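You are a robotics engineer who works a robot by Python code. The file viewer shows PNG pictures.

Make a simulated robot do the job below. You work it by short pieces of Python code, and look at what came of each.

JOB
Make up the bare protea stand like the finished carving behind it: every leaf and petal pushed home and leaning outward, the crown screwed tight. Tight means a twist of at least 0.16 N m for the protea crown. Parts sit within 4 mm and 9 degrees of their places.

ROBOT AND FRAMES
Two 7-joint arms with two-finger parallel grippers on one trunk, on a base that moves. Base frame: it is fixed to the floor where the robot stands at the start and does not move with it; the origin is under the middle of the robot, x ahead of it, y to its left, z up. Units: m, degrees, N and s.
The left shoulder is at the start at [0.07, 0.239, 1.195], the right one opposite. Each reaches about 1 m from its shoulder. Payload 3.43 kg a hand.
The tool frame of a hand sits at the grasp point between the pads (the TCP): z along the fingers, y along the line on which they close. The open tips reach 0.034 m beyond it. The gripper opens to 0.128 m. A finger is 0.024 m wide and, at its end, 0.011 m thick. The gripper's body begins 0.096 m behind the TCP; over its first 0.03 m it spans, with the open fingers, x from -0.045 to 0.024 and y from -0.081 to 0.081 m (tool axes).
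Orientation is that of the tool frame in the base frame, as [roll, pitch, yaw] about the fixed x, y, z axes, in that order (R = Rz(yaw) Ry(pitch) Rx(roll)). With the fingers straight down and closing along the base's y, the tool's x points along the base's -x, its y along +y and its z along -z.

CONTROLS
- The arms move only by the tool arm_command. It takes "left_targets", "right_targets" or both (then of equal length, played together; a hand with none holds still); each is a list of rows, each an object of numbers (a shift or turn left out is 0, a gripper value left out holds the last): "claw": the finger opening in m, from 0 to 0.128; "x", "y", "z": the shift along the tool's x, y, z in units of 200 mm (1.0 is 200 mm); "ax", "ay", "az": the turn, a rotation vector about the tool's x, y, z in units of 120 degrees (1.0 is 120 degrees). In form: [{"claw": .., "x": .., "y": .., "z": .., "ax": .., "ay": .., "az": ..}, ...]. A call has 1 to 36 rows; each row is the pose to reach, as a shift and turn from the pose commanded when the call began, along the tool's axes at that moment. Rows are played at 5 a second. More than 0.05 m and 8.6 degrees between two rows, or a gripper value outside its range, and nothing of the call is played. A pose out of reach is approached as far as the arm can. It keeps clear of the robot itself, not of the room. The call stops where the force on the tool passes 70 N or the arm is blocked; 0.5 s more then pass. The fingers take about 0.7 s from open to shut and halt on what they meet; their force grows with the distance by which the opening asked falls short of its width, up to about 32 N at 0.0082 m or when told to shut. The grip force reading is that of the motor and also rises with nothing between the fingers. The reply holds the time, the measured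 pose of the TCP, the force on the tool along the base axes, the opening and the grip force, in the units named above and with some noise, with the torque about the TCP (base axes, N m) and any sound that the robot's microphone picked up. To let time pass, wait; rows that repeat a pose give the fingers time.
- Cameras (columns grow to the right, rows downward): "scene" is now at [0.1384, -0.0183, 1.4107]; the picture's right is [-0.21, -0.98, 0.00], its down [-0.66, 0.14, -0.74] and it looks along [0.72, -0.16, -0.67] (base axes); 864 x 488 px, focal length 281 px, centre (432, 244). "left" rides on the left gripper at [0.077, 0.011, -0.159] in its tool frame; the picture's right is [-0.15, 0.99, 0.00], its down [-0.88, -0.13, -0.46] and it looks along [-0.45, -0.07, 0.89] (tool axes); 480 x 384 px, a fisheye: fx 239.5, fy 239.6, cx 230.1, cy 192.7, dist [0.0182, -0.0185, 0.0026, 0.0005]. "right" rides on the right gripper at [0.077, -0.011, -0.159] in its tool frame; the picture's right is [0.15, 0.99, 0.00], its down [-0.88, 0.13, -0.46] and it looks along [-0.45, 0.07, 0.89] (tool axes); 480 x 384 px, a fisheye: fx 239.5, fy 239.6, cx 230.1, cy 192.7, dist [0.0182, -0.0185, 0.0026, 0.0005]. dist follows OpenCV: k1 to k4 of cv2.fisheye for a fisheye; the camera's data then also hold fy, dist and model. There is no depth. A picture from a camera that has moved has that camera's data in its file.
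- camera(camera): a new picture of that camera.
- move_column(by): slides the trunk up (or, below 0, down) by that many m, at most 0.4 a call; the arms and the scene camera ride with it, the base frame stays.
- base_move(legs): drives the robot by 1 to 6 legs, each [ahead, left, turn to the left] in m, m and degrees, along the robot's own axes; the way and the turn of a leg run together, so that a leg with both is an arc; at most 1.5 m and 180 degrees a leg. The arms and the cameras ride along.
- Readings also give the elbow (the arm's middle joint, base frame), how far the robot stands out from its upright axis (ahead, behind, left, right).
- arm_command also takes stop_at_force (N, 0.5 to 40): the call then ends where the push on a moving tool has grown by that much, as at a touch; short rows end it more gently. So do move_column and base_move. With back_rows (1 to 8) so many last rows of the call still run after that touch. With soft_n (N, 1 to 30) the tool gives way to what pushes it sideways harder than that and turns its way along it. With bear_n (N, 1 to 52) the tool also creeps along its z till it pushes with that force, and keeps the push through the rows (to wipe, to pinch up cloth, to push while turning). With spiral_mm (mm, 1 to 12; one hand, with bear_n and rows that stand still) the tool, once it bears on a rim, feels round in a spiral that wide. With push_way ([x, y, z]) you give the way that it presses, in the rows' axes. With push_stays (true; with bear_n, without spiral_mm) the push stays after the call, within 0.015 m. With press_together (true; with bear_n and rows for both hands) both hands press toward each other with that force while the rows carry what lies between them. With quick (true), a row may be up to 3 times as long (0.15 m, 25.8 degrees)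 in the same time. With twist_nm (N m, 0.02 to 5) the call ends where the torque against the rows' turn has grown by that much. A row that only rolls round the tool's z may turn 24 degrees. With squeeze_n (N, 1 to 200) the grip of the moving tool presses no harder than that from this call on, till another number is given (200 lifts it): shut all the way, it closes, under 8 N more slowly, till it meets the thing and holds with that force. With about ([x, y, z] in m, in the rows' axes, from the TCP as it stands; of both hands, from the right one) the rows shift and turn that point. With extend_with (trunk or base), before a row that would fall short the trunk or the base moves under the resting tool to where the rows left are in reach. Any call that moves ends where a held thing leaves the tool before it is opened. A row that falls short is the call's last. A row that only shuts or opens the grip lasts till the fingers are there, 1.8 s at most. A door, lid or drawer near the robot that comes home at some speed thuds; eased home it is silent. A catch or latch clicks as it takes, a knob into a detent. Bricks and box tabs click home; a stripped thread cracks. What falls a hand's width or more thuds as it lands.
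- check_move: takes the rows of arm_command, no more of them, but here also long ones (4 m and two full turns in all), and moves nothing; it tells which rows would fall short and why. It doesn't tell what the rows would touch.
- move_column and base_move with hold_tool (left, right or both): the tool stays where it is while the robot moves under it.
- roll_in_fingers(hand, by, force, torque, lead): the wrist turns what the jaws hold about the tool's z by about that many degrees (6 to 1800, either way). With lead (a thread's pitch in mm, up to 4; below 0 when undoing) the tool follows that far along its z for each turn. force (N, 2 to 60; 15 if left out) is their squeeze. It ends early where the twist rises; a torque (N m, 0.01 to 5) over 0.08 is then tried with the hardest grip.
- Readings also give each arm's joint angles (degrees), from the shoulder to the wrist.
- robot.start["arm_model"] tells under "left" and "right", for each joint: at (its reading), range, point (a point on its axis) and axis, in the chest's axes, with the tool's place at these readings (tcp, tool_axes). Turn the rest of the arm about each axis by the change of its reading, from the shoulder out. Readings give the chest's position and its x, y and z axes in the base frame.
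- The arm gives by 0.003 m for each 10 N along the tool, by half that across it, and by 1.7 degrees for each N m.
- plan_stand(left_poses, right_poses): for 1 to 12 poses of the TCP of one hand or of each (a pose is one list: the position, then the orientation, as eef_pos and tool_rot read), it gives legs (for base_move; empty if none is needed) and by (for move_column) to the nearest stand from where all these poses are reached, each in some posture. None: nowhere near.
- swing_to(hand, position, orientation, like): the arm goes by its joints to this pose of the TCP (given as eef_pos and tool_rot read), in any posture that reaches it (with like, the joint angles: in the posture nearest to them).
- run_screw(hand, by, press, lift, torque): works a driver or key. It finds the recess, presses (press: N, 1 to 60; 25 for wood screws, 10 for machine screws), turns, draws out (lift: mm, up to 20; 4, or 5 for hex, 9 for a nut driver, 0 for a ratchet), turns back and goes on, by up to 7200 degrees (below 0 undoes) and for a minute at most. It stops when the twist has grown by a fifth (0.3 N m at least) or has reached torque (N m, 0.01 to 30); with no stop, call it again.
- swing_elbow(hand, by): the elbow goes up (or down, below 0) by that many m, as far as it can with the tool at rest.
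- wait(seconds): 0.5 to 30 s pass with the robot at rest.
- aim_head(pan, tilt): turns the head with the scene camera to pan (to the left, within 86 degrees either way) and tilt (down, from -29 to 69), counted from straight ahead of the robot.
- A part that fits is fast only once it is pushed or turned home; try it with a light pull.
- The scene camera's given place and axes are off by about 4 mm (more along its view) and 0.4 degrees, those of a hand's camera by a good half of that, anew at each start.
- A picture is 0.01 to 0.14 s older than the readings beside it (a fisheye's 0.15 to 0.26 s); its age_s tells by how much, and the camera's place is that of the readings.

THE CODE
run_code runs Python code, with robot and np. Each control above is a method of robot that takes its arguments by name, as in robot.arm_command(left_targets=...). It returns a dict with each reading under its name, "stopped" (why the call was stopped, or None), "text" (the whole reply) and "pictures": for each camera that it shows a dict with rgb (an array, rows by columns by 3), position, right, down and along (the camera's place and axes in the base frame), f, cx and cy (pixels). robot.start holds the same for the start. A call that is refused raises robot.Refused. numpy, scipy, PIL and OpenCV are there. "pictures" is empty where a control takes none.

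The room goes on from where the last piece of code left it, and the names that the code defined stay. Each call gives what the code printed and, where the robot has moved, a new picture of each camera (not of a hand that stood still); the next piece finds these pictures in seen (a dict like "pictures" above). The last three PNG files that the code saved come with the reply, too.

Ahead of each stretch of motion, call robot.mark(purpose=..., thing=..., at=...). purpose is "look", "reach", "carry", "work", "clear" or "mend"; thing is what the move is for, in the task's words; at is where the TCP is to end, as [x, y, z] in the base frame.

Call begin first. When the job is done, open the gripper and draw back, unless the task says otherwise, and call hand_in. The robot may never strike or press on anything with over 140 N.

Request:
begin()

```text
The code runs in /workdir/runs/start0.
time: 0.0
left_eef_pos: [0.6632, 0.2044, 1.1984]
left_tool_rot: [-180.0, -0.2, -180.0]
left_force: [-0.3, 0.0, -0.4]
left_wrist_torque: [0.02, 0.0, 0.0]
left_grip_width: 0.128
left_grasp_force: 0.0
left_joint angles: [105.0, 30.2, -76.5, 78.5, 99.2, -112.8, 51.7]
left_elbow: [0.4432, 0.4278, 1.3006]
right_eef_pos: [0.3944, -0.201, 1.2651]
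right_tool_rot: [179.8, -0.1, 179.9]
right_force: [0.5, 1.3, -0.6]
right_wrist_torque: [0.02, -0.01, -0.03]
right_grip_width: 0.128
right_grasp_force: 0.0
right_joint angles: [112.8, 40.8, -61.6, 120.2, -49.9, 115.0, -86.8]
right_elbow: [0.3831, -0.498, 1.3424]
trunk travel left (down, up): [-0.675, 0.265]
robot x, y, heading: [-0.0046, -0.0003, 0.1]
stands out: [0.72, 0.299, 0.509, 0.58]
chest position: [0.0045, -0.0006, 1.1945]
chest axes: [[1.0, 0.0, -0.0042], [0.0, 1.0, 0.0002], [0.0042, -0.0002, 1.0]]
head pan, tilt: [-12.3, 42.1]
at 0 s; pictures: scene, right, left
```

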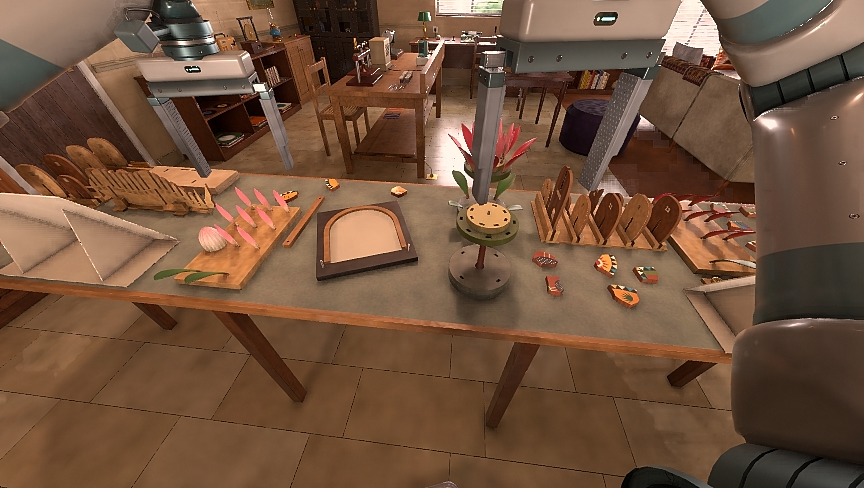

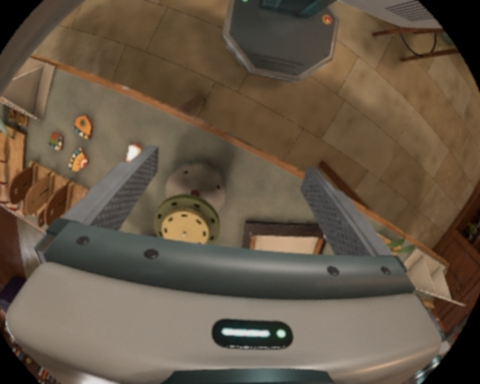

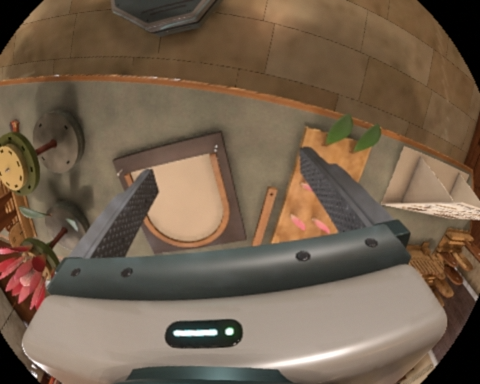

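```python
from PIL import Image
import cv2, json
s=robot.start
print(s.keys())
for k,v in s['pictures'].items():
    print(k,{a:b for a,b in v.items() if a!='rgb'})
print(s['arm_model'])
def crop(p,x0,y0,x1,y1,sc,name):
    im=Image.fromarray(p['rgb'] if isinstance(p,dict) else p).crop((x0,y0,x1,y1)).resize((int((x1-x0)*sc),int((y1-y0)*sc)),Image.BICUBIC); im.save(name)
P0=s['pictures']
crop(P0['scene'],420,100,560,310,5,'a.png')
crop(P0['scene'],140,160,340,300,5,'b.png')
crop(P0['left'],0,80,120,320,4,'c.png')
```

```text
dict_keys(['stopped', 'text', 'time', 'left_eef_pos', 'left_tool_rot', 'left_force', 'left_wrist_torque', 'left_grip_width', 'left_grasp_force', 'left_joint angles', 'left_elbow', 'right_eef_pos', 'right_tool_rot', 'right_force', 'right_wrist_torque', 'right_grip_width', 'right_grasp_force', 'right_joint angles', 'right_elbow', 'trunk travel left (down, up)', 'robot x, y, heading', 'stands out', 'chest position', 'chest axes', 'head pan, tilt', 'pictures', 'arm_model'])
scene {'position': array([ 0.1384, -0.0183,  1.4107]), 'right': array([-2.135e-01, -9.769e-01,  7.000e-04]), 'down': array([-0.6578,  0.1432, -0.7394]), 'along': array([ 0.7223, -0.1583, -0.6732]), 'f': 281.2, 'cx': 432.0, 'cy': 244.0, 'age_s': 0.023}
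right {'position': array([ 0.319 , -0.2131,  1.4253]), 'right': array([-0.146 ,  0.9893,  0.0018]), 'down': array([0.8805, 0.1291, 0.4561]), 'along': array([ 0.451 ,  0.0682, -0.8899]), 'f': 239.5, 'cx': 230.1, 'cy': 192.7, 'fy': 239.6, 'dist': array([ 0.0182, -0.0185,  0.0026,  0.0005]), 'model': 'fisheye', 'age_s': 0.181}
left {'position': array([0.5857, 0.2178, 1.3593]), 'right': array([1.454e-01, 9.894e-01, 5.000e-04]), 'down': array([ 0.8813, -0.1298,  0.4543]), 'along': array([ 0.4495, -0.0656, -0.8908]), 'f': 239.5, 'cx': 230.1, 'cy': 192.7, 'fy': 239.6, 'dist': array([ 0.0182, -0.0185,  0.0026,  0.0005]), 'model': 'fisheye', 'age_s': 0.174}
{'left': {'at': [105.01, 30.17, -76.52, 78.49, 99.15, -112.8, 51.7], 'range': [[-66.0, 170.0], [-23.0, 147.0], [-147.0, 147.0], [2.0, 144.0], [-164.0, 164.0], [-115.0, 115.0], [-172.0, 172.0]], 'point': [[0.065, 0.1635, 0.0006], [0.065, 0.2397, 0.0006], [0.1722, 0.3043, 0.0298], [0.4357, 0.4275, 0.1095], [0.5209, 0.3712, 0.1567], [0.651, 0.2056, 0.2463], [0.6515, 0.2056, 0.1913]], 'axis': [[0.0, -1.0, 0.0002], [-0.263, 0.0002, 0.9648], [-0.8341, -0.5026, -0.2273], [0.3688, -0.2017, -0.9074], [-0.5684, 0.7234, -0.3918], [-0.7848, -0.6198, -0.0058], [-0.0075, 0.0, 1.0]], 'slides': [False, False, False, False, False, False, False], 'tcp': [0.6528, 0.2056, 0.0104], 'tool_axes': [[-1.0, 0.0, -0.0075], [0.0, 1.0, 0.0], [0.0075, 0.0, -1.0]]}, 'right': {'at': [112.77, 40.85, -61.58, 120.23, -49.89, 114.99, -86.77], 'range': [[-66.0, 170.0], [-23.0, 147.0], [-147.0, 147.0], [2.0, 144.0], [-164.0, 164.0], [-115.0, 115.0], [-172.0, 172.0]], 'point': [[0.065, -0.1631, 0.0007], [0.065, -0.2392, 0.0007], [0.1545, -0.3233, 0.0387], [0.3745, -0.4977, 0.149], [0.394, -0.4078, 0.2139], [0.3817, -0.2008, 0.3109], [0.3821, -0.2007, 0.2559]], 'axis':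 [[0.0, -1.0, 0.0002], [0.3909, -0.0002, -0.9205], [0.6963, -0.654, 0.2958], [-0.6303, -0.3598, 0.688], [-0.0537, 0.9042, 0.4237], [-0.9984, -0.0558, -0.0075], [0.0074, 0.0018, -1.0]], 'slides': [False, False, False, False, False, False, False], 'tcp': [0.3834, -0.2004, 0.0749], 'tool_axes': [[-1.0, 0.0006, -0.0074], [0.0006, 1.0, 0.0018], [0.0074, 0.0018, -1.0]]}}
at 0 s; pictures: a.png, b.png, c.png
```

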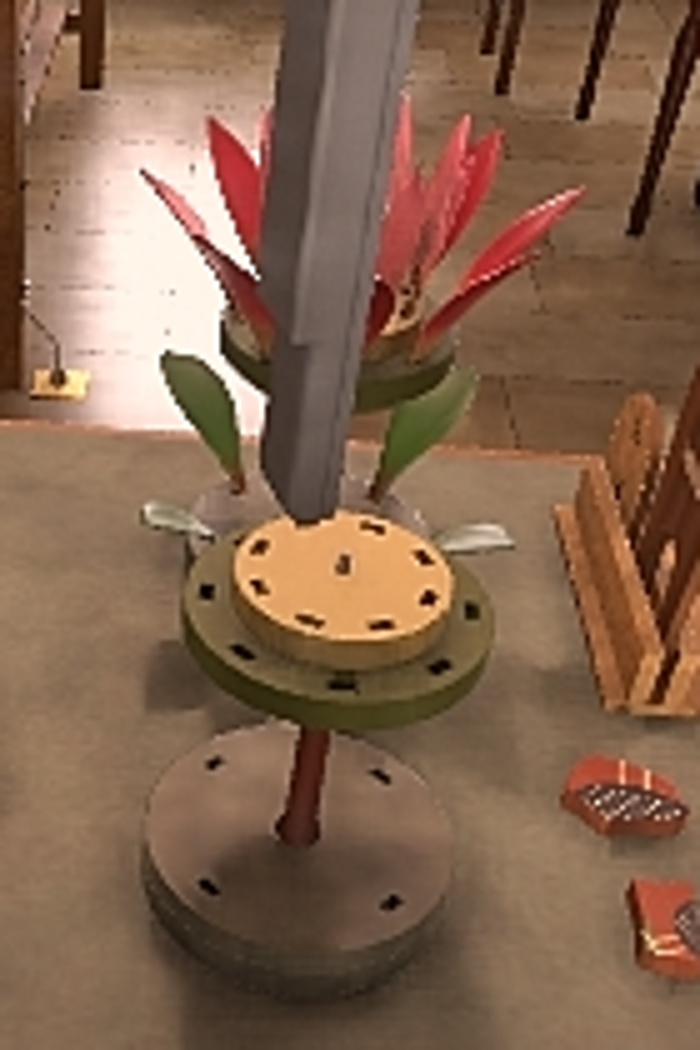

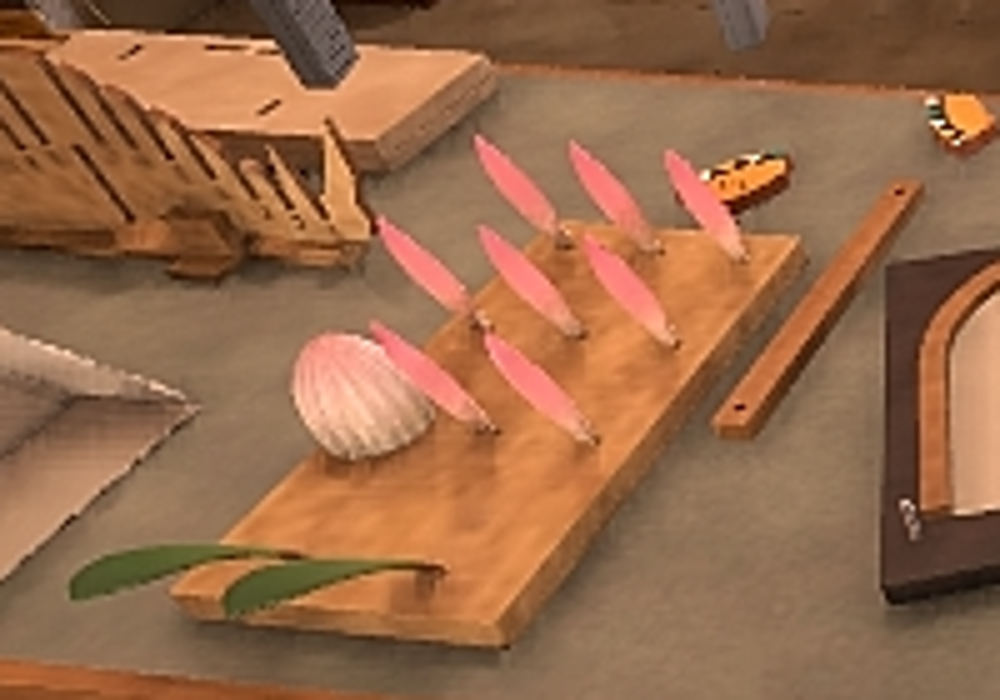

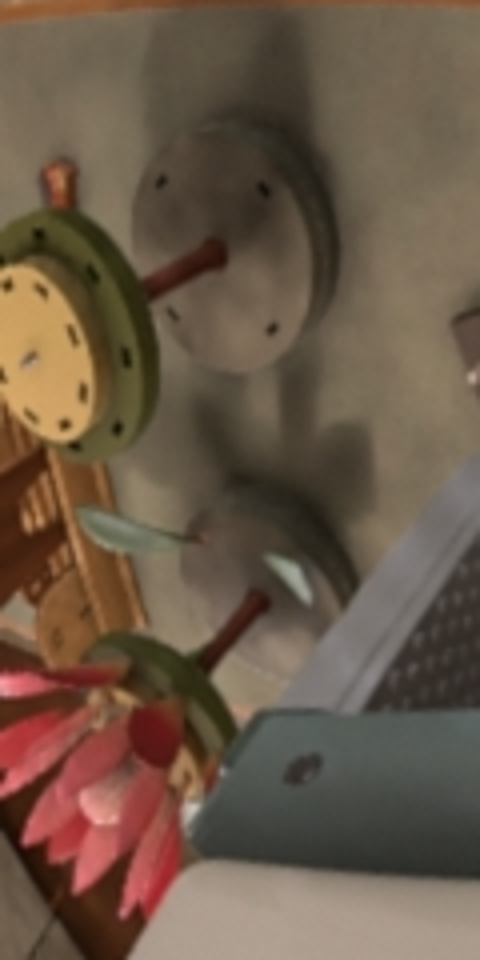

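```python
crop(P0['scene'],620,170,800,360,5,'a.png')
crop(P0['right'],0,40,240,280,4,'b.png')
crop(P0['left'],240,90,420,260,5,'c.png')
```

```text
at 0 s; pictures: a.png, b.png, c.png
```

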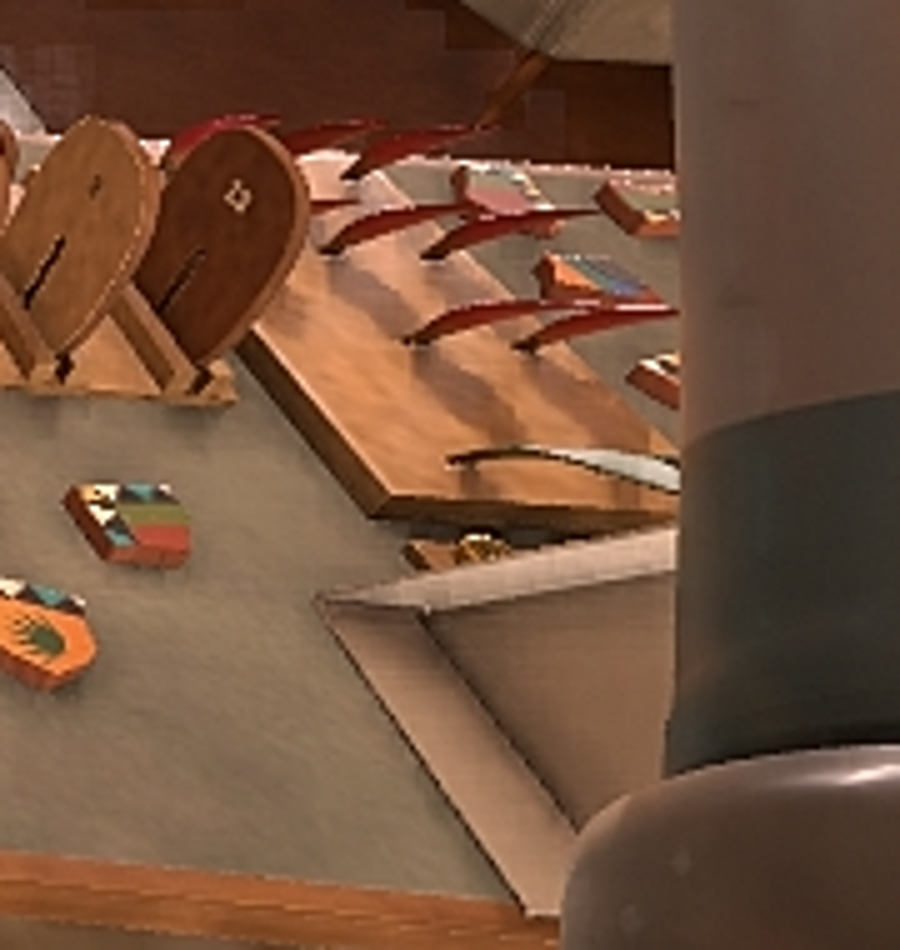

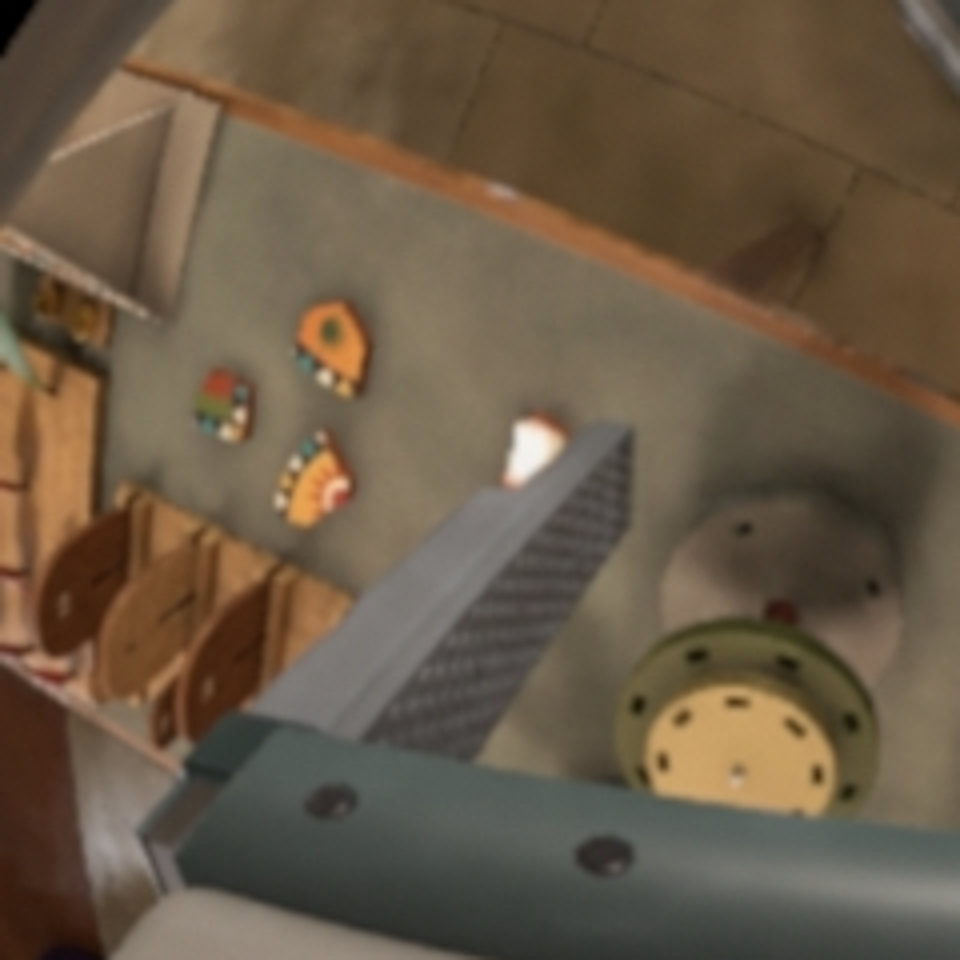

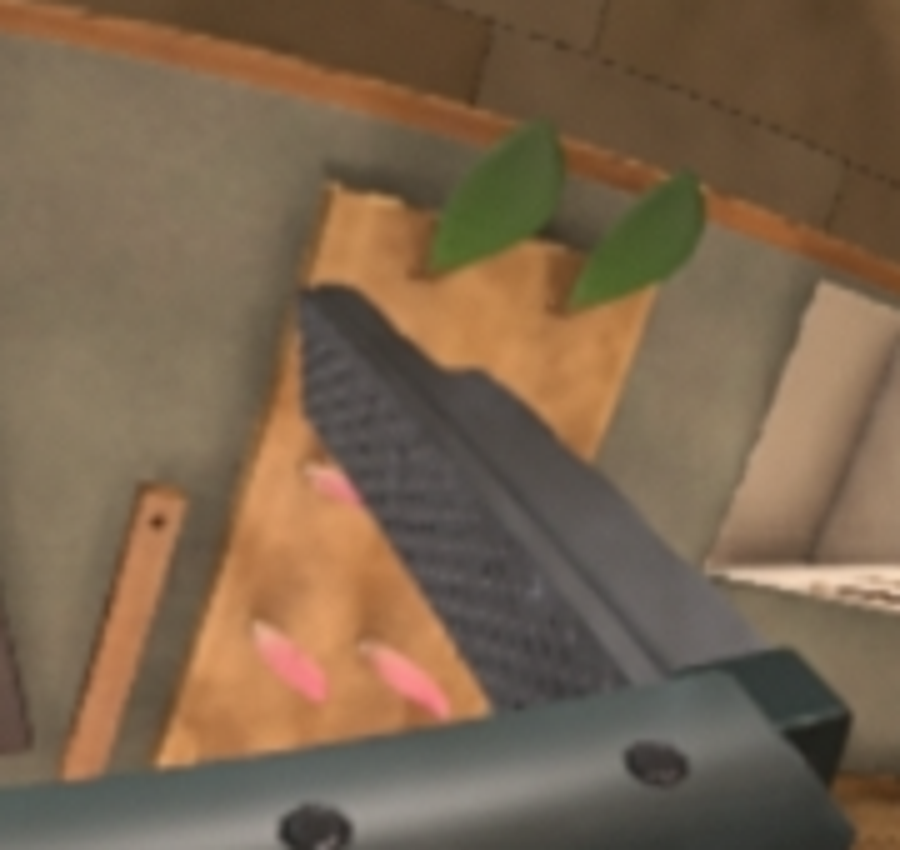

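```python
from scipy.spatial.transform import Rotation as Rot
from scipy.optimize import least_squares
np.set_printoptions(precision=4,suppress=True,linewidth=160)
def ray(p,u,v):
    if p.get('model')=='fisheye':
        x=(u-p['cx'])/p['f']; y=(v-p['cy'])/p['fy']; td=np.hypot(x,y); k=p['dist']; t=td
        for _ in range(12):
            t2=t*t; f=t*(1+k[0]*t2+k[1]*t2**2+k[2]*t2**3+k[3]*t2**4)-td
            t-=f/(1+3*k[0]*t2+5*k[1]*t2**2+7*k[2]*t2**3+9*k[3]*t2**4)
        s_=np.sin(t)/max(td,1e-9); d=np.array([x*s_,y*s_,np.cos(t)])
    else:
        d=np.array([(u-p['cx'])/p['f'],(v-p['cy'])/p['f'],1.]); d/=np.linalg.norm(d)
    w=d[0]*np.array(p['right'])+d[1]*np.array(p['down'])+d[2]*np.array(p['along'])
    return np.array(p['position']),w/np.linalg.norm(w)
def proj(p,X):
    X=np.asarray(X,float); d=X-np.array(p['position'])
    x=d@np.array(p['right']); y=d@np.array(p['down']); z=d@np.array(p['along'])
    if p.get('model')=='fisheye':
        r=np.hypot(x,y); t=np.arctan2(r,z); k=p['dist']; t2=t*t
        td=t*(1+k[0]*t2+k[1]*t2**2+k[2]*t2**3+k[3]*t2**4); s_=td/np.maximum(r,1e-12)
        return np.stack([p['cx']+p['f']*x*s_,p['cy']+p['fy']*y*s_],-1)
    return np.stack([p['cx']+p['f']*x/z,p['cy']+p['f']*y/z],-1)
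def onz(p,u,v,z):
    o,d=ray(p,u,v); return o+d*(z-o[2])/d[2]
def tri(*obs):
    A=np.zeros((3,3)); b=np.zeros(3)
    for p,u,v in obs:
        o,d=ray(p,u,v); M=np.eye(3)-np.outer(d,d); A+=M; b+=M@o
    X=np.linalg.solve(A,b)
    return X,[np.round(proj(p,X)-[u,v],1) for p,u,v in obs]
S,L,R_=P0['scene'],P0['left'],P0['right']
def c2(x0,y0,sc,u,v): return (x0+u/sc-0.5,y0+v/sc-0.5)
print('pin',tri((S,*c2(420,100,5,343,570)),(L,*c2(0,80,4,27,362)),(R_,*c2(0,40,4,738,775))))
print('stem foot',tri((S,*c2(420,100,5,298,832)),(L,*c2(0,80,4,217,254)),(R_,*c2(0,40,4,781,612))))
print('slot near right',tri((S,*c2(420,100,5,391,902)),(L,*c2(0,80,4,161,181)),(R_,*c2(0,40,4,744,528))))
print('slot near left',tri((S,*c2(420,100,5,209,887)),(L,*c2(0,80,4,264,189)),(R_,*c2(0,40,4,873,587))))
print('slot far left',tri((S,*c2(420,100,5,213,763)),(L,*c2(0,80,4,272,328))))
print('slot far right',tri((S,*c2(420,100,5,380,775)),(L,*c2(0,80,4,173,316))))
print('ruler hole',tri((S,*c2(140,160,5,740,407)),(L,*c2(240,90,5,157,522))))
print('board corner',tri((S,*c2(140,160,5,503,625)),(L,*c2(240,90,5,332,187))))
print('leaf1 foot',tri((S,*c2(140,160,5,440,570)),(L,*c2(240,90,5,430,272))))
print('leaf1 tip',tri((S,*c2(140,160,5,227,612)),(L,*c2(240,90,5,545,122))))
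print('leaf2 tip',tri((S,*c2(140,160,5,72,597)),(L,*c2(240,90,5,692,172))))
```

```text
pin (array([ 0.6312, -0.263 ,  1.0245]), [array([ 1.3, -1.1]), array([ 1. , -0.8]), array([0.7, 0.1])])
stem foot (array([ 0.6306, -0.2627,  0.8422]), [array([1.1, 0.4]), array([ 0.2, -0.2]), array([0.7, 0.9])])
slot near right (array([ 0.5694, -0.2918,  0.8463]), [array([1.2, 0.3]), array([ 0.2, -0.1]), array([0.8, 0.8])])
slot near left (array([ 0.6004, -0.2021,  0.8454]), [array([1.1, 0.3]), array([ 0.2, -0.1]), array([0.8, 0.7])])
slot far left (array([ 0.6888, -0.228 ,  0.8501]), [array([ 0.2, -0.3]), array([ 0.2, -0.3])])
slot far right (array([ 0.661 , -0.3193,  0.8484]), [array([ 0.2, -0.4]), array([ 0.3, -0.3])])
ruler hole (array([0.8708, 0.2799, 0.8302]), [array([ 0.1, -0.1]), array([ 0.1, -0.1])])
board corner (array([0.7102, 0.3735, 0.8336]), [array([-0.2,  0.1]), array([-0.2,  0.1])])
leaf1 foot (array([0.7554, 0.4178, 0.8368]), [array([-1.2,  0.3]), array([-1. ,  0.5])])
leaf1 tip (array([0.6716, 0.4471, 0.9086]), [array([ 0.8, -0.2]), array([ 0.6, -0.3])])
leaf2 tip (array([0.6958, 0.5205, 0.9096]), [array([ 0.7, -0.1]), array([ 0.5, -0.2])])
at 0 s; pictures: none, as the robot has not moved
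```

```python
from PIL import ImageDraw
def warp(p,z,x0,x1,y0,y1,res,name,grid=0.1):
    xs=np.arange(x1,x0,-res); ys=np.arange(y1,y0,-res)
    X=np.stack([np.repeat(xs[:,None],len(ys),1),np.repeat(ys[None],len(xs),0),np.full((len(xs),len(ys)),z)],-1)
    uv=proj(p,X).astype(np.float32)
    im=Image.fromarray(cv2.remap(p['rgb'],uv[...,0],uv[...,1],cv2.INTER_CUBIC))
    d=ImageDraw.Draw(im)
    if grid:
        for x in np.arange(np.ceil(x0/grid)*grid,x1,grid):
            r=(x1-x)/res; d.line([(0,r),(12,r)],fill=(0,255,255)); d.text((14,r-5),'%.2f'%x,fill=(0,255,255))
            for y in np.arange(np.ceil(y0/grid)*grid,y1,grid):
                c=(y1-y)/res; d.line([(c-2,r),(c+2,r)],fill=(0,255,255)); d.line([(c,r-2),(c,r+2)],fill=(0,255,255))
        for y in np.arange(np.ceil(y0/grid)*grid,y1,grid):
            c=(y1-y)/res; d.text((c-10,2),'%.2f'%y,fill=(0,255,255))
    if name: im.save(name)
    return im
warp(S,0.825,0.0,1.4,-1.2,1.0,0.0016,'a.png')
```

```text
at 0 s; pictures: a.png
```

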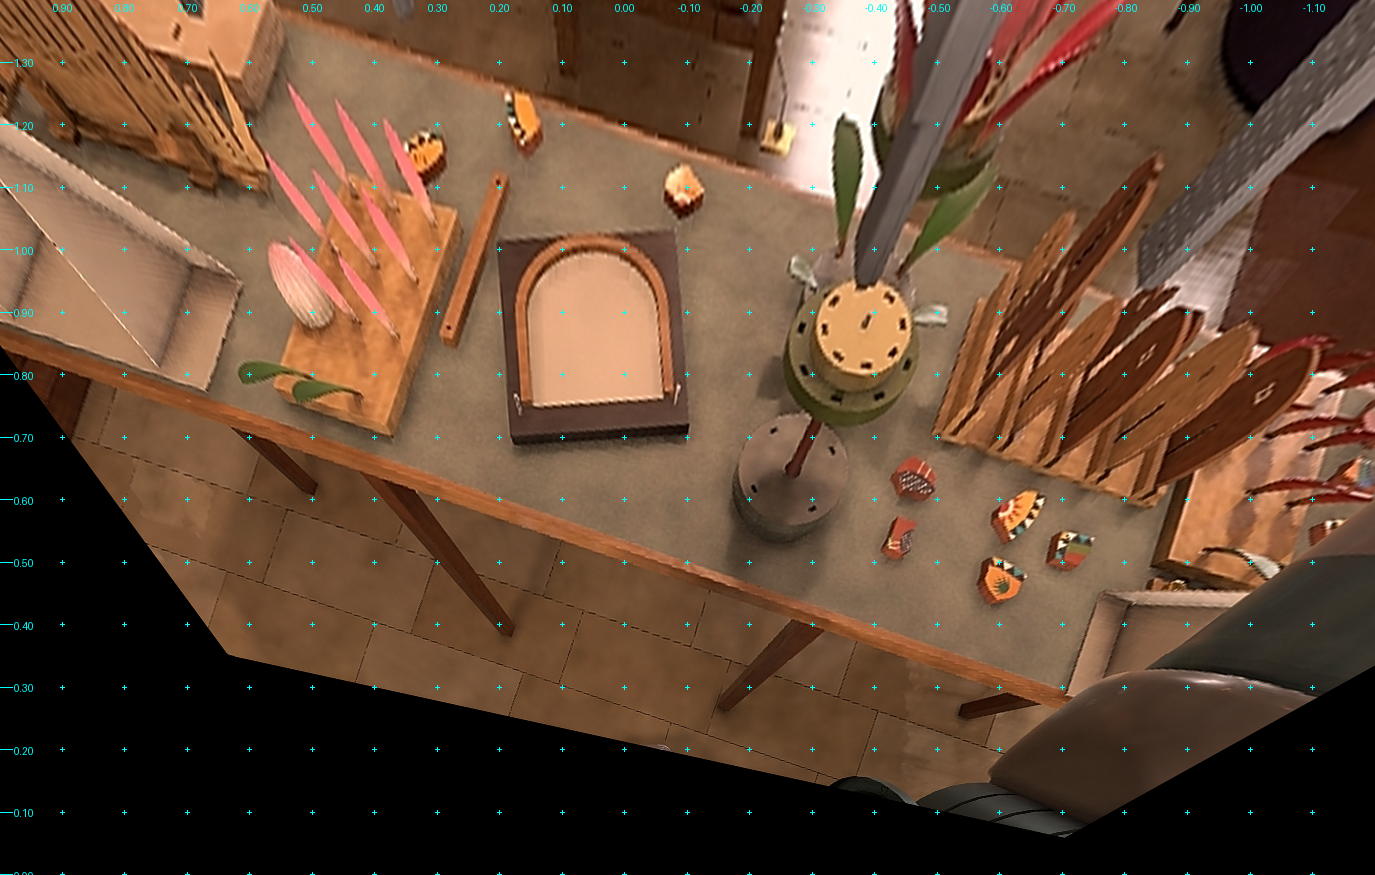

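```python
e1=onz(S,10,278,0.815); e2=onz(S,700,351,0.815); print(e1,e2, np.degrees(np.arctan2(*(e1-e2)[:2])))
TH=np.radians(-18.3); U=np.array([np.cos(TH),np.sin(TH),0]); V=np.array([-np.sin(TH),np.cos(TH),0]); Z=np.array([0,0,1.])
RT=np.stack([U,V,Z],1)
T_=lambda X: np.asarray(X)@RT     # base -> table frame
B_=lambda X: np.asarray(X)@RT.T   # table -> base
print('edge',T_(e1),T_(e2))
for n,(u,v) in dict(leg1=(300,400),leg2=(492,426),leg0=(170,328),leg3=(675,385)).items(): print(n,T_(onz(S,u,v,0)))
for uv in [(224,38),(250,75),(300,80),(335,55),(340,15)]: print('base',onz(R_,*uv,0.2))
print('pink r2a foot',tri((S,*c2(140,160,5,672,345)),(L,*c2(240,90,5,255,620))))
print('pink r2a tip',tri((S,*c2(140,160,5,587,235)),(L,*c2(240,90,5,327,702))))
print('pink r2b foot',tri((S,*c2(140,160,5,578,335)),(L,*c2(240,90,5,362,646))))
print('pink r2b tip',tri((S,*c2(140,160,5,481,226)),(L,*c2(240,90,5,450,718))))
for uv in [(590,440),(488,430),(672,345),(578,335),(484,325),(741,260),(655,250),(567,243),(440,570),(375,440)]:
    print('pinkfoot',T_(onz(S,*c2(140,160,5,*uv),0.835)))
for uv in [(412,342),(520,348),(325,250),(428,257),(347,177),(455,462)]:
    print('redfoot',T_(onz(S,*c2(620,170,5,*uv),0.835)))
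print('stand',T_([0.631,-0.263,1.02]))
print('model tips',[tri((S,*c2(420,100,5,*a)),(L,*c2(0,80,4,*b))) for a,b in [((513,543),(78,513)),((142,513),(310,604))]])
crop(R_,180,0,400,130,4,'a.png')
```

```text
[0.8897 1.0153 0.815 ] [ 0.3061 -0.6646  0.815 ] 19.158635416265362
edge [0.5259 1.2434 0.815 ] [ 0.4993 -0.5348  0.815 ]
leg1 [0.5475 0.6824 0.    ]
leg2 [ 0.5345 -0.1961  0.    ]
leg0 [0.8286 1.5745 0.    ]
leg3 [ 0.7992 -1.0804  0.    ]
base [ 0.1159 -0.2705  0.2   ]
base [ 0.2838 -0.1173  0.2   ]
base [0.2576 0.1363 0.2   ]
base [0.0757 0.298  0.2   ]
base [-0.1578  0.2903  0.2   ]
pink r2a foot (array([0.9306, 0.3268, 0.8402]), [array([ 0.1, -0.1]), array([ 0.1, -0.1])])
pink r2a tip (array([0.9182, 0.3391, 0.9348]), [array([-0.3,  0.1]), array([-0.3,  0.2])])
pink r2b foot (array([0.9579, 0.3882, 0.8383]), [array([ 0.6, -0.3]), array([ 0.5, -0.4])])
pink r2b tip (array([0.9366, 0.3997, 0.9379]), [array([-0.2,  0.1]), array([-0.2,  0.1])])
pinkfoot [0.6958 0.6102 0.835 ]
pinkfoot [0.6977 0.6764 0.835 ]
pinkfoot [0.7866 0.6079 0.835 ]
pinkfoot [0.79   0.6742 0.835 ]
pinkfoot [0.7934 0.7416 0.835 ]
pinkfoot [0.8806 0.6085 0.835 ]
pinkfoot [0.8857 0.6743 0.835 ]
pinkfoot [0.8872 0.7406 0.835 ]
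pinkfoot [0.5889 0.6333 0.835 ]
pinkfoot [0.6823 0.7383 0.835 ]
redfoot [ 0.8824 -0.7426  0.835 ]
redfoot [ 0.8834 -0.8059  0.835 ]
redfoot [ 0.977  -0.7411  0.835 ]
redfoot [ 0.9761 -0.8054  0.835 ]
redfoot [ 1.0704 -0.8048  0.835 ]
redfoot [ 0.7739 -0.7043  0.835 ]
stand [ 0.6817 -0.0516  1.02  ]
model tips [(array([ 0.7651, -0.4344,  0.9204]), [array([ 0.1, -0.3]), array([ 0.2, -0.3])]), (array([ 0.8572, -0.2295,  0.9159]), [array([ 0.8, -1.7]), array([ 1.2, -1.7])])]
at 0 s; pictures: a.png
```

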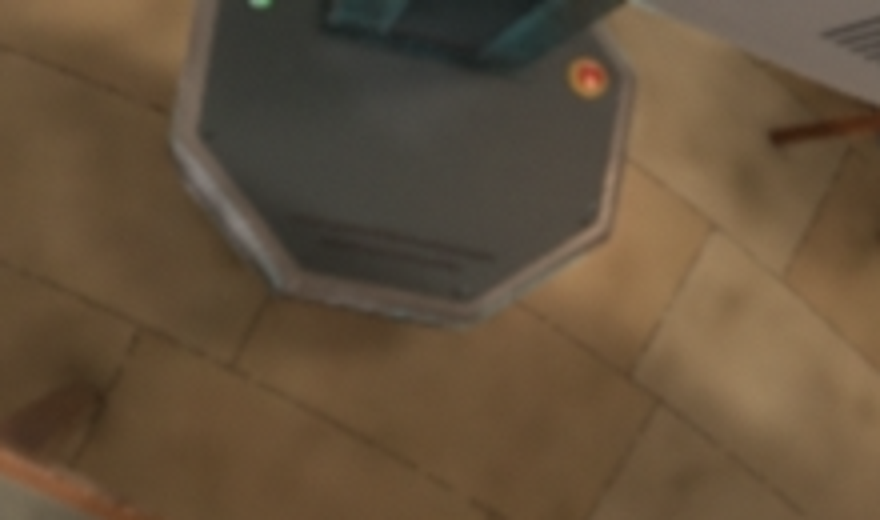

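```python
AM=s['arm_model']
def rodr(a,t):
    K=np.array([[0,-a[2],a[1]],[a[2],0,-a[0]],[-a[1],a[0],0]]); return np.eye(3)+np.sin(t)*K+(1-np.cos(t))*K@K
ARM={h:dict(at=np.array(m['at']),rng=np.array(m['range']),P=np.array(m['point']),A=np.array(m['axis'])/np.linalg.norm(m['axis'],axis=1)[:,None],tcp=np.array(m['tcp']),R=np.array(m['tool_axes']).T) for h,m in AM.items()}
def fk(h,q):
    m=ARM[h]; R=np.eye(3); t=np.zeros(3); Ps=[];As=[]
    for i in range(7):
        Ps.append(R@m['P'][i]+t); As.append(R@m['A'][i])
        Ri=rodr(m['A'][i],np.radians(q[i]-m['at'][i])); ti=m['P'][i]-Ri@m['P'][i]
        t=R@ti+t; R=R@Ri
    return R@m['tcp']+t,R@m['R'],np.array(Ps),np.array(As)
def ik(h,p,R,q0,it=60,null=0.15):
    m=ARM[h]; q=np.array(q0,float); mid=m['rng'].mean(1); half=(m['rng'][:,1]-m['rng'][:,0])/2
    for k in range(it):
        p_,R_c,Ps,As=fk(h,q)
        e=np.r_[p-p_,0.3*Rot.from_matrix(R@R_c.T).as_rotvec()]
        J=np.vstack([np.cross(As,p_-Ps).T,0.3*As.T])
        Ji=J.T@np.linalg.inv(J@J.T+1e-4*np.eye(6))
        x=(q-mid)/half
        dq=Ji@e+(np.eye(7)-Ji@J)@(-null*x**5*(k<it-8))
        dq*=min(1,0.3/max(np.abs(dq).max(),1e-9))
        q=np.clip(q+np.degrees(dq),m['rng'][:,0],m['rng'][:,1])
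    return q,np.linalg.norm(e),(half-np.abs(q-mid)).min()
def face_R(az,lean,side,roll=0):
    # az: outward direction (deg, table frame); tool z runs down the blade; y is the blade's normal; side: camera side
    a=np.radians(az); l=np.radians(lean)
    r=np.array([np.cos(a),np.sin(a),0]); t=np.array([-np.sin(a),np.cos(a),0])
    z=-(r*np.sin(l)+Z*np.cos(l)); x=side*t; y=np.cross(z,x)
    return np.stack([x,y,z],1)@rodr(np.array([0,1.,0]),np.radians(roll))
def study(h,base,zc,poses):
    out=[]
    for p,R in poses:
        best=None
        for q7 in (-100,0,100):
            q0=ARM[h]['at'].copy(); q0[6]=q7
            q,e,mg=ik(h,np.array(p)-[base[0],base[1],zc],R,q0)
            sc=mg if e<0.002 else -e*1000
            if best is None or sc>best[0]: best=(sc,q)
        out.append(best)
    return out
st=np.array([0.682,-0.052,0])
def rad(az): return np.array([np.cos(np.radians(az)),np.sin(np.radians(az)),0])
for zc in (1.2,1.3,1.4):
  for base in [(0.21,0.1),(0.21,0.2)]:
    poses=[((0.87,0.74,0.92),face_R(180,15,1)),((0.68,0.61,0.92),face_R(180,15,1)),((0.52,0.63,0.9),face_R(180,55,1))]
    poses+=[(st+rad(a)*0.06+[0,0,1.11],face_R(a,15,1)) for a in np.arange(22.5,360,45)]
    print(zc,base,[int(b[0]) for b in study('left',base,zc,poses)])
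```

```text
1.2 (0.21, 0.1) [41, 22, 4, 22, 33, 29, 0, 12, 4, 3, 10]
1.2 (0.21, 0.2) [40, 13, -94, 9, 21, 21, 0, -11, -119, -168, -100]
1.3 (0.21, 0.1) [50, 27, 14, 24, 34, 26, 0, 10, 3, 3, 11]
1.3 (0.21, 0.2) [48, 17, 3, 10, 21, 20, -20, -23, -119, -156, -78]
1.4 (0.21, 0.1) [51, 35, 28, 24, 34, 26, 6, 9, 3, 3, 11]
1.4 (0.21, 0.2) [57, 26, 18, 10, 21, 21, 0, -30, -126, -164, -84]
at 0 s; pictures: none, as the robot has not moved
```

```python
def study2(h,base,hd,zc,poses):
    Rb=rodr(Z,np.radians(hd)); out=[]
    for p,Rs in poses:
        best=-1e9
        for R in Rs:
            q,e,mg=ik(h,Rb.T@(np.array(p)-[base[0],base[1],zc]),Rb.T@R,np.r_[ARM[h]['at'][:6],0],it=40)
            best=max(best,mg if e<0.002 else -e*1000)
        out.append(int(best))
    return out
both=lambda a,l:[face_R(a,l,1),face_R(a,l,-1)]
PL=[((0.87,0.74,0.92),both(180,15)),((0.68,0.61,0.92),both(180,15)),((0.52,0.63,0.9),both(180,55))]+[(st+rad(a)*0.06+[0,0,1.13],both(a,15)) for a in np.arange(22.5,360,45)]
PR=[((1.03,-0.80,0.92),both(180,30)),((0.84,-0.74,0.92),both(180,30)),((0.71,-0.70,0.9),both(180,55))]+[(st+rad(a)*0.11+[0,0,1.10],both(a,30)) for a in np.arange(0,360,45)]
import time; t0=time.time()
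for zc in (1.3,1.4):
  for base,hd in [((0.21,0.03),0),((0.21,-0.03),0),((0.21,0.1),-12)]:
    print('L',zc,base,hd,study2('left',base,hd,zc,PL))
  for base,hd in [((0.21,-0.15),0),((0.21,-0.25),0),((0.21,-0.3),15)]:
    print('R',zc,base,hd,study2('right',base,hd,zc,PR))
print(time.time()-t0)
```

```text
L 1.3 (0.21, 0.03) 0 [45, 35, 5, 26, 34, 19, 16, 19, 13, 13, 20]
L 1.3 (0.21, -0.03) 0 [9, 44, 32, 26, 30, 14, 10, 21, 20, 21, 26]
L 1.3 (0.21, 0.1) -12 [59, 22, 2, 27, 31, 17, 17, 21, 16, 18, 20]
R 1.3 (0.21, -0.15) 0 [-16, 54, -222, 14, -55, -64, -11, 11, -11, 19, 35]
R 1.3 (0.21, -0.25) 0 [44, 40, -165, -70, -187, -240, -130, 1, 10, 26, 31]
R 1.3 (0.21, -0.3) 15 [59, 30, -290, 14, -91, -158, -48, 7, 7, 18, 39]
L 1.4 (0.21, 0.03) 0 [28, 43, 36, 30, 34, 19, 16, 17, 12, 13, 21]
L 1.4 (0.21, -0.03) 0 [-31, 52, 36, 30, 30, 14, 9, 20, 19, 21, 26]
L 1.4 (0.21, 0.1) -12 [60, 31, 30, 31, 31, 17, 17, 20, 16, 18, 24]
R 1.4 (0.21, -0.15) 0 [-58, 52, -220, 16, -73, -71, -19, 9, 1, 21, 38]
R 1.4 (0.21, -0.25) 0 [23, 33, -109, -99, -192, -256, -138, 0, 12, 28, 31]
R 1.4 (0.21, -0.3) 15 [56, 19, -342, 16, -103, -197, -54, 5, 9, 20, 43]
8.90382981300354
at 0 s; pictures: none, as the robot has not moved
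```

```python
LOG=[]
def keep(r,tag=''):
    global last
    last=r; LOG.append((tag,r)); return r
def show(r,keys=None):
    print('stopped:',r['stopped'])
    for k in (keys or ['time','left_eef_pos','left_tool_rot','left_force','left_grip_width','left_joint angles','right_eef_pos','right_tool_rot','right_force','right_grip_width','right_joint angles','robot x, y, heading','chest position','head pan, tilt']):
        if k in r: print(' ',k,r[k])
def leg_to(r,uv,hd):
    x,y,h=r['robot x, y, heading']; tgt=B_([uv[0],uv[1],0]); dh=np.degrees(TH)+hd-h
    d=rodr(Z,-np.radians(h+dh/2))@(tgt-[x,y,0]); a=np.radians(dh)/2
    k=a/np.sin(a) if abs(a)>1e-6 else 1
    return [float(d[0]*k),float(d[1]*k),float(dh)]
leg=leg_to(s,(0.21,0.03),0); print(leg)
robot.mark(purpose='reach',thing='stand at the table before the protea stand',at=B_([0.875,0.235,1.198]).tolist())
r=keep(robot.base_move(legs=[leg]),'base'); print(r['text'])
```

```text
[0.21752323012199326, -0.002949869873801326, -18.400000000000002]
time: 2.4
left_eef_pos: [0.9073, -0.0521, 1.1979]
left_tool_rot: [180.0, -0.3, 161.6]
left_force: [0.5, -0.2, -0.6]
left_wrist_torque: [0.05, 0.02, 0.0]
left_grip_width: 0.128
left_grasp_force: 0.1
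left_joint angles: [105.0, 30.0, -76.6, 78.2, 99.1, -112.8, 51.6]
left_elbow: [0.767, 0.2273, 1.2991]
right_eef_pos: [0.5238, -0.3527, 1.2655]
right_tool_rot: [179.9, -0.2, 161.5]
right_force: [-0.5, 0.1, -0.1]
right_wrist_torque: [-0.04, 0.01, -0.02]
right_grip_width: 0.128
right_grasp_force: 0.0
right_joint angles: [112.7, 40.8, -61.6, 120.1, -49.9, 115.0, -86.8]
right_elbow: [0.4189, -0.6328, 1.3394]
trunk travel left (down, up): [-0.675, 0.265]
robot x, y, heading: [0.2091, -0.0355, -18.5]
stands out: [0.722, 0.299, 0.508, 0.58]
chest position: [0.2173, -0.0391, 1.1947]
chest axes: [[0.9491, -0.315, -0.0051], [0.315, 0.9491, 0.0004], [0.0047, -0.002, 1.0]]
head pan, tilt: [-12.3, 42.1]
at 2 s; pictures: scene, right, left
```

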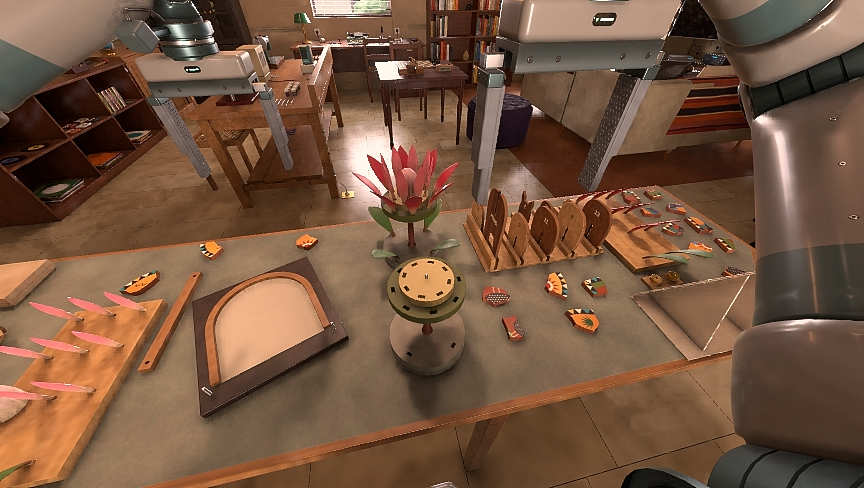

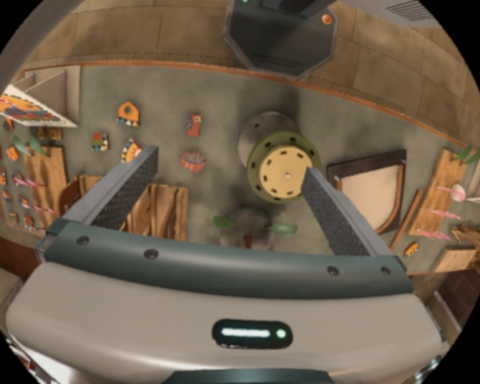

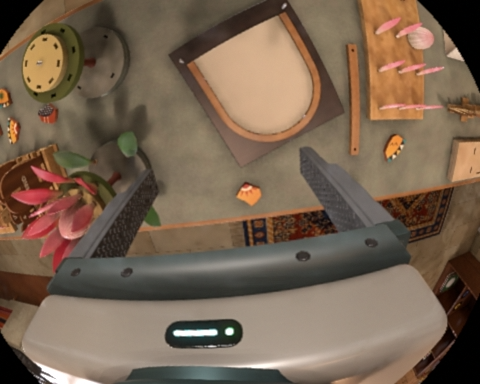

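```python
P1=dict(seen)
crop(P1['scene'],340,135,480,385,5,'a.png')
crop(P1['left'],0,10,180,280,4.5,'b.png')
crop(P1['scene'],0,270,180,488,5,'c.png')
```

```text
at 2 s; pictures: a.png, b.png, c.png
```

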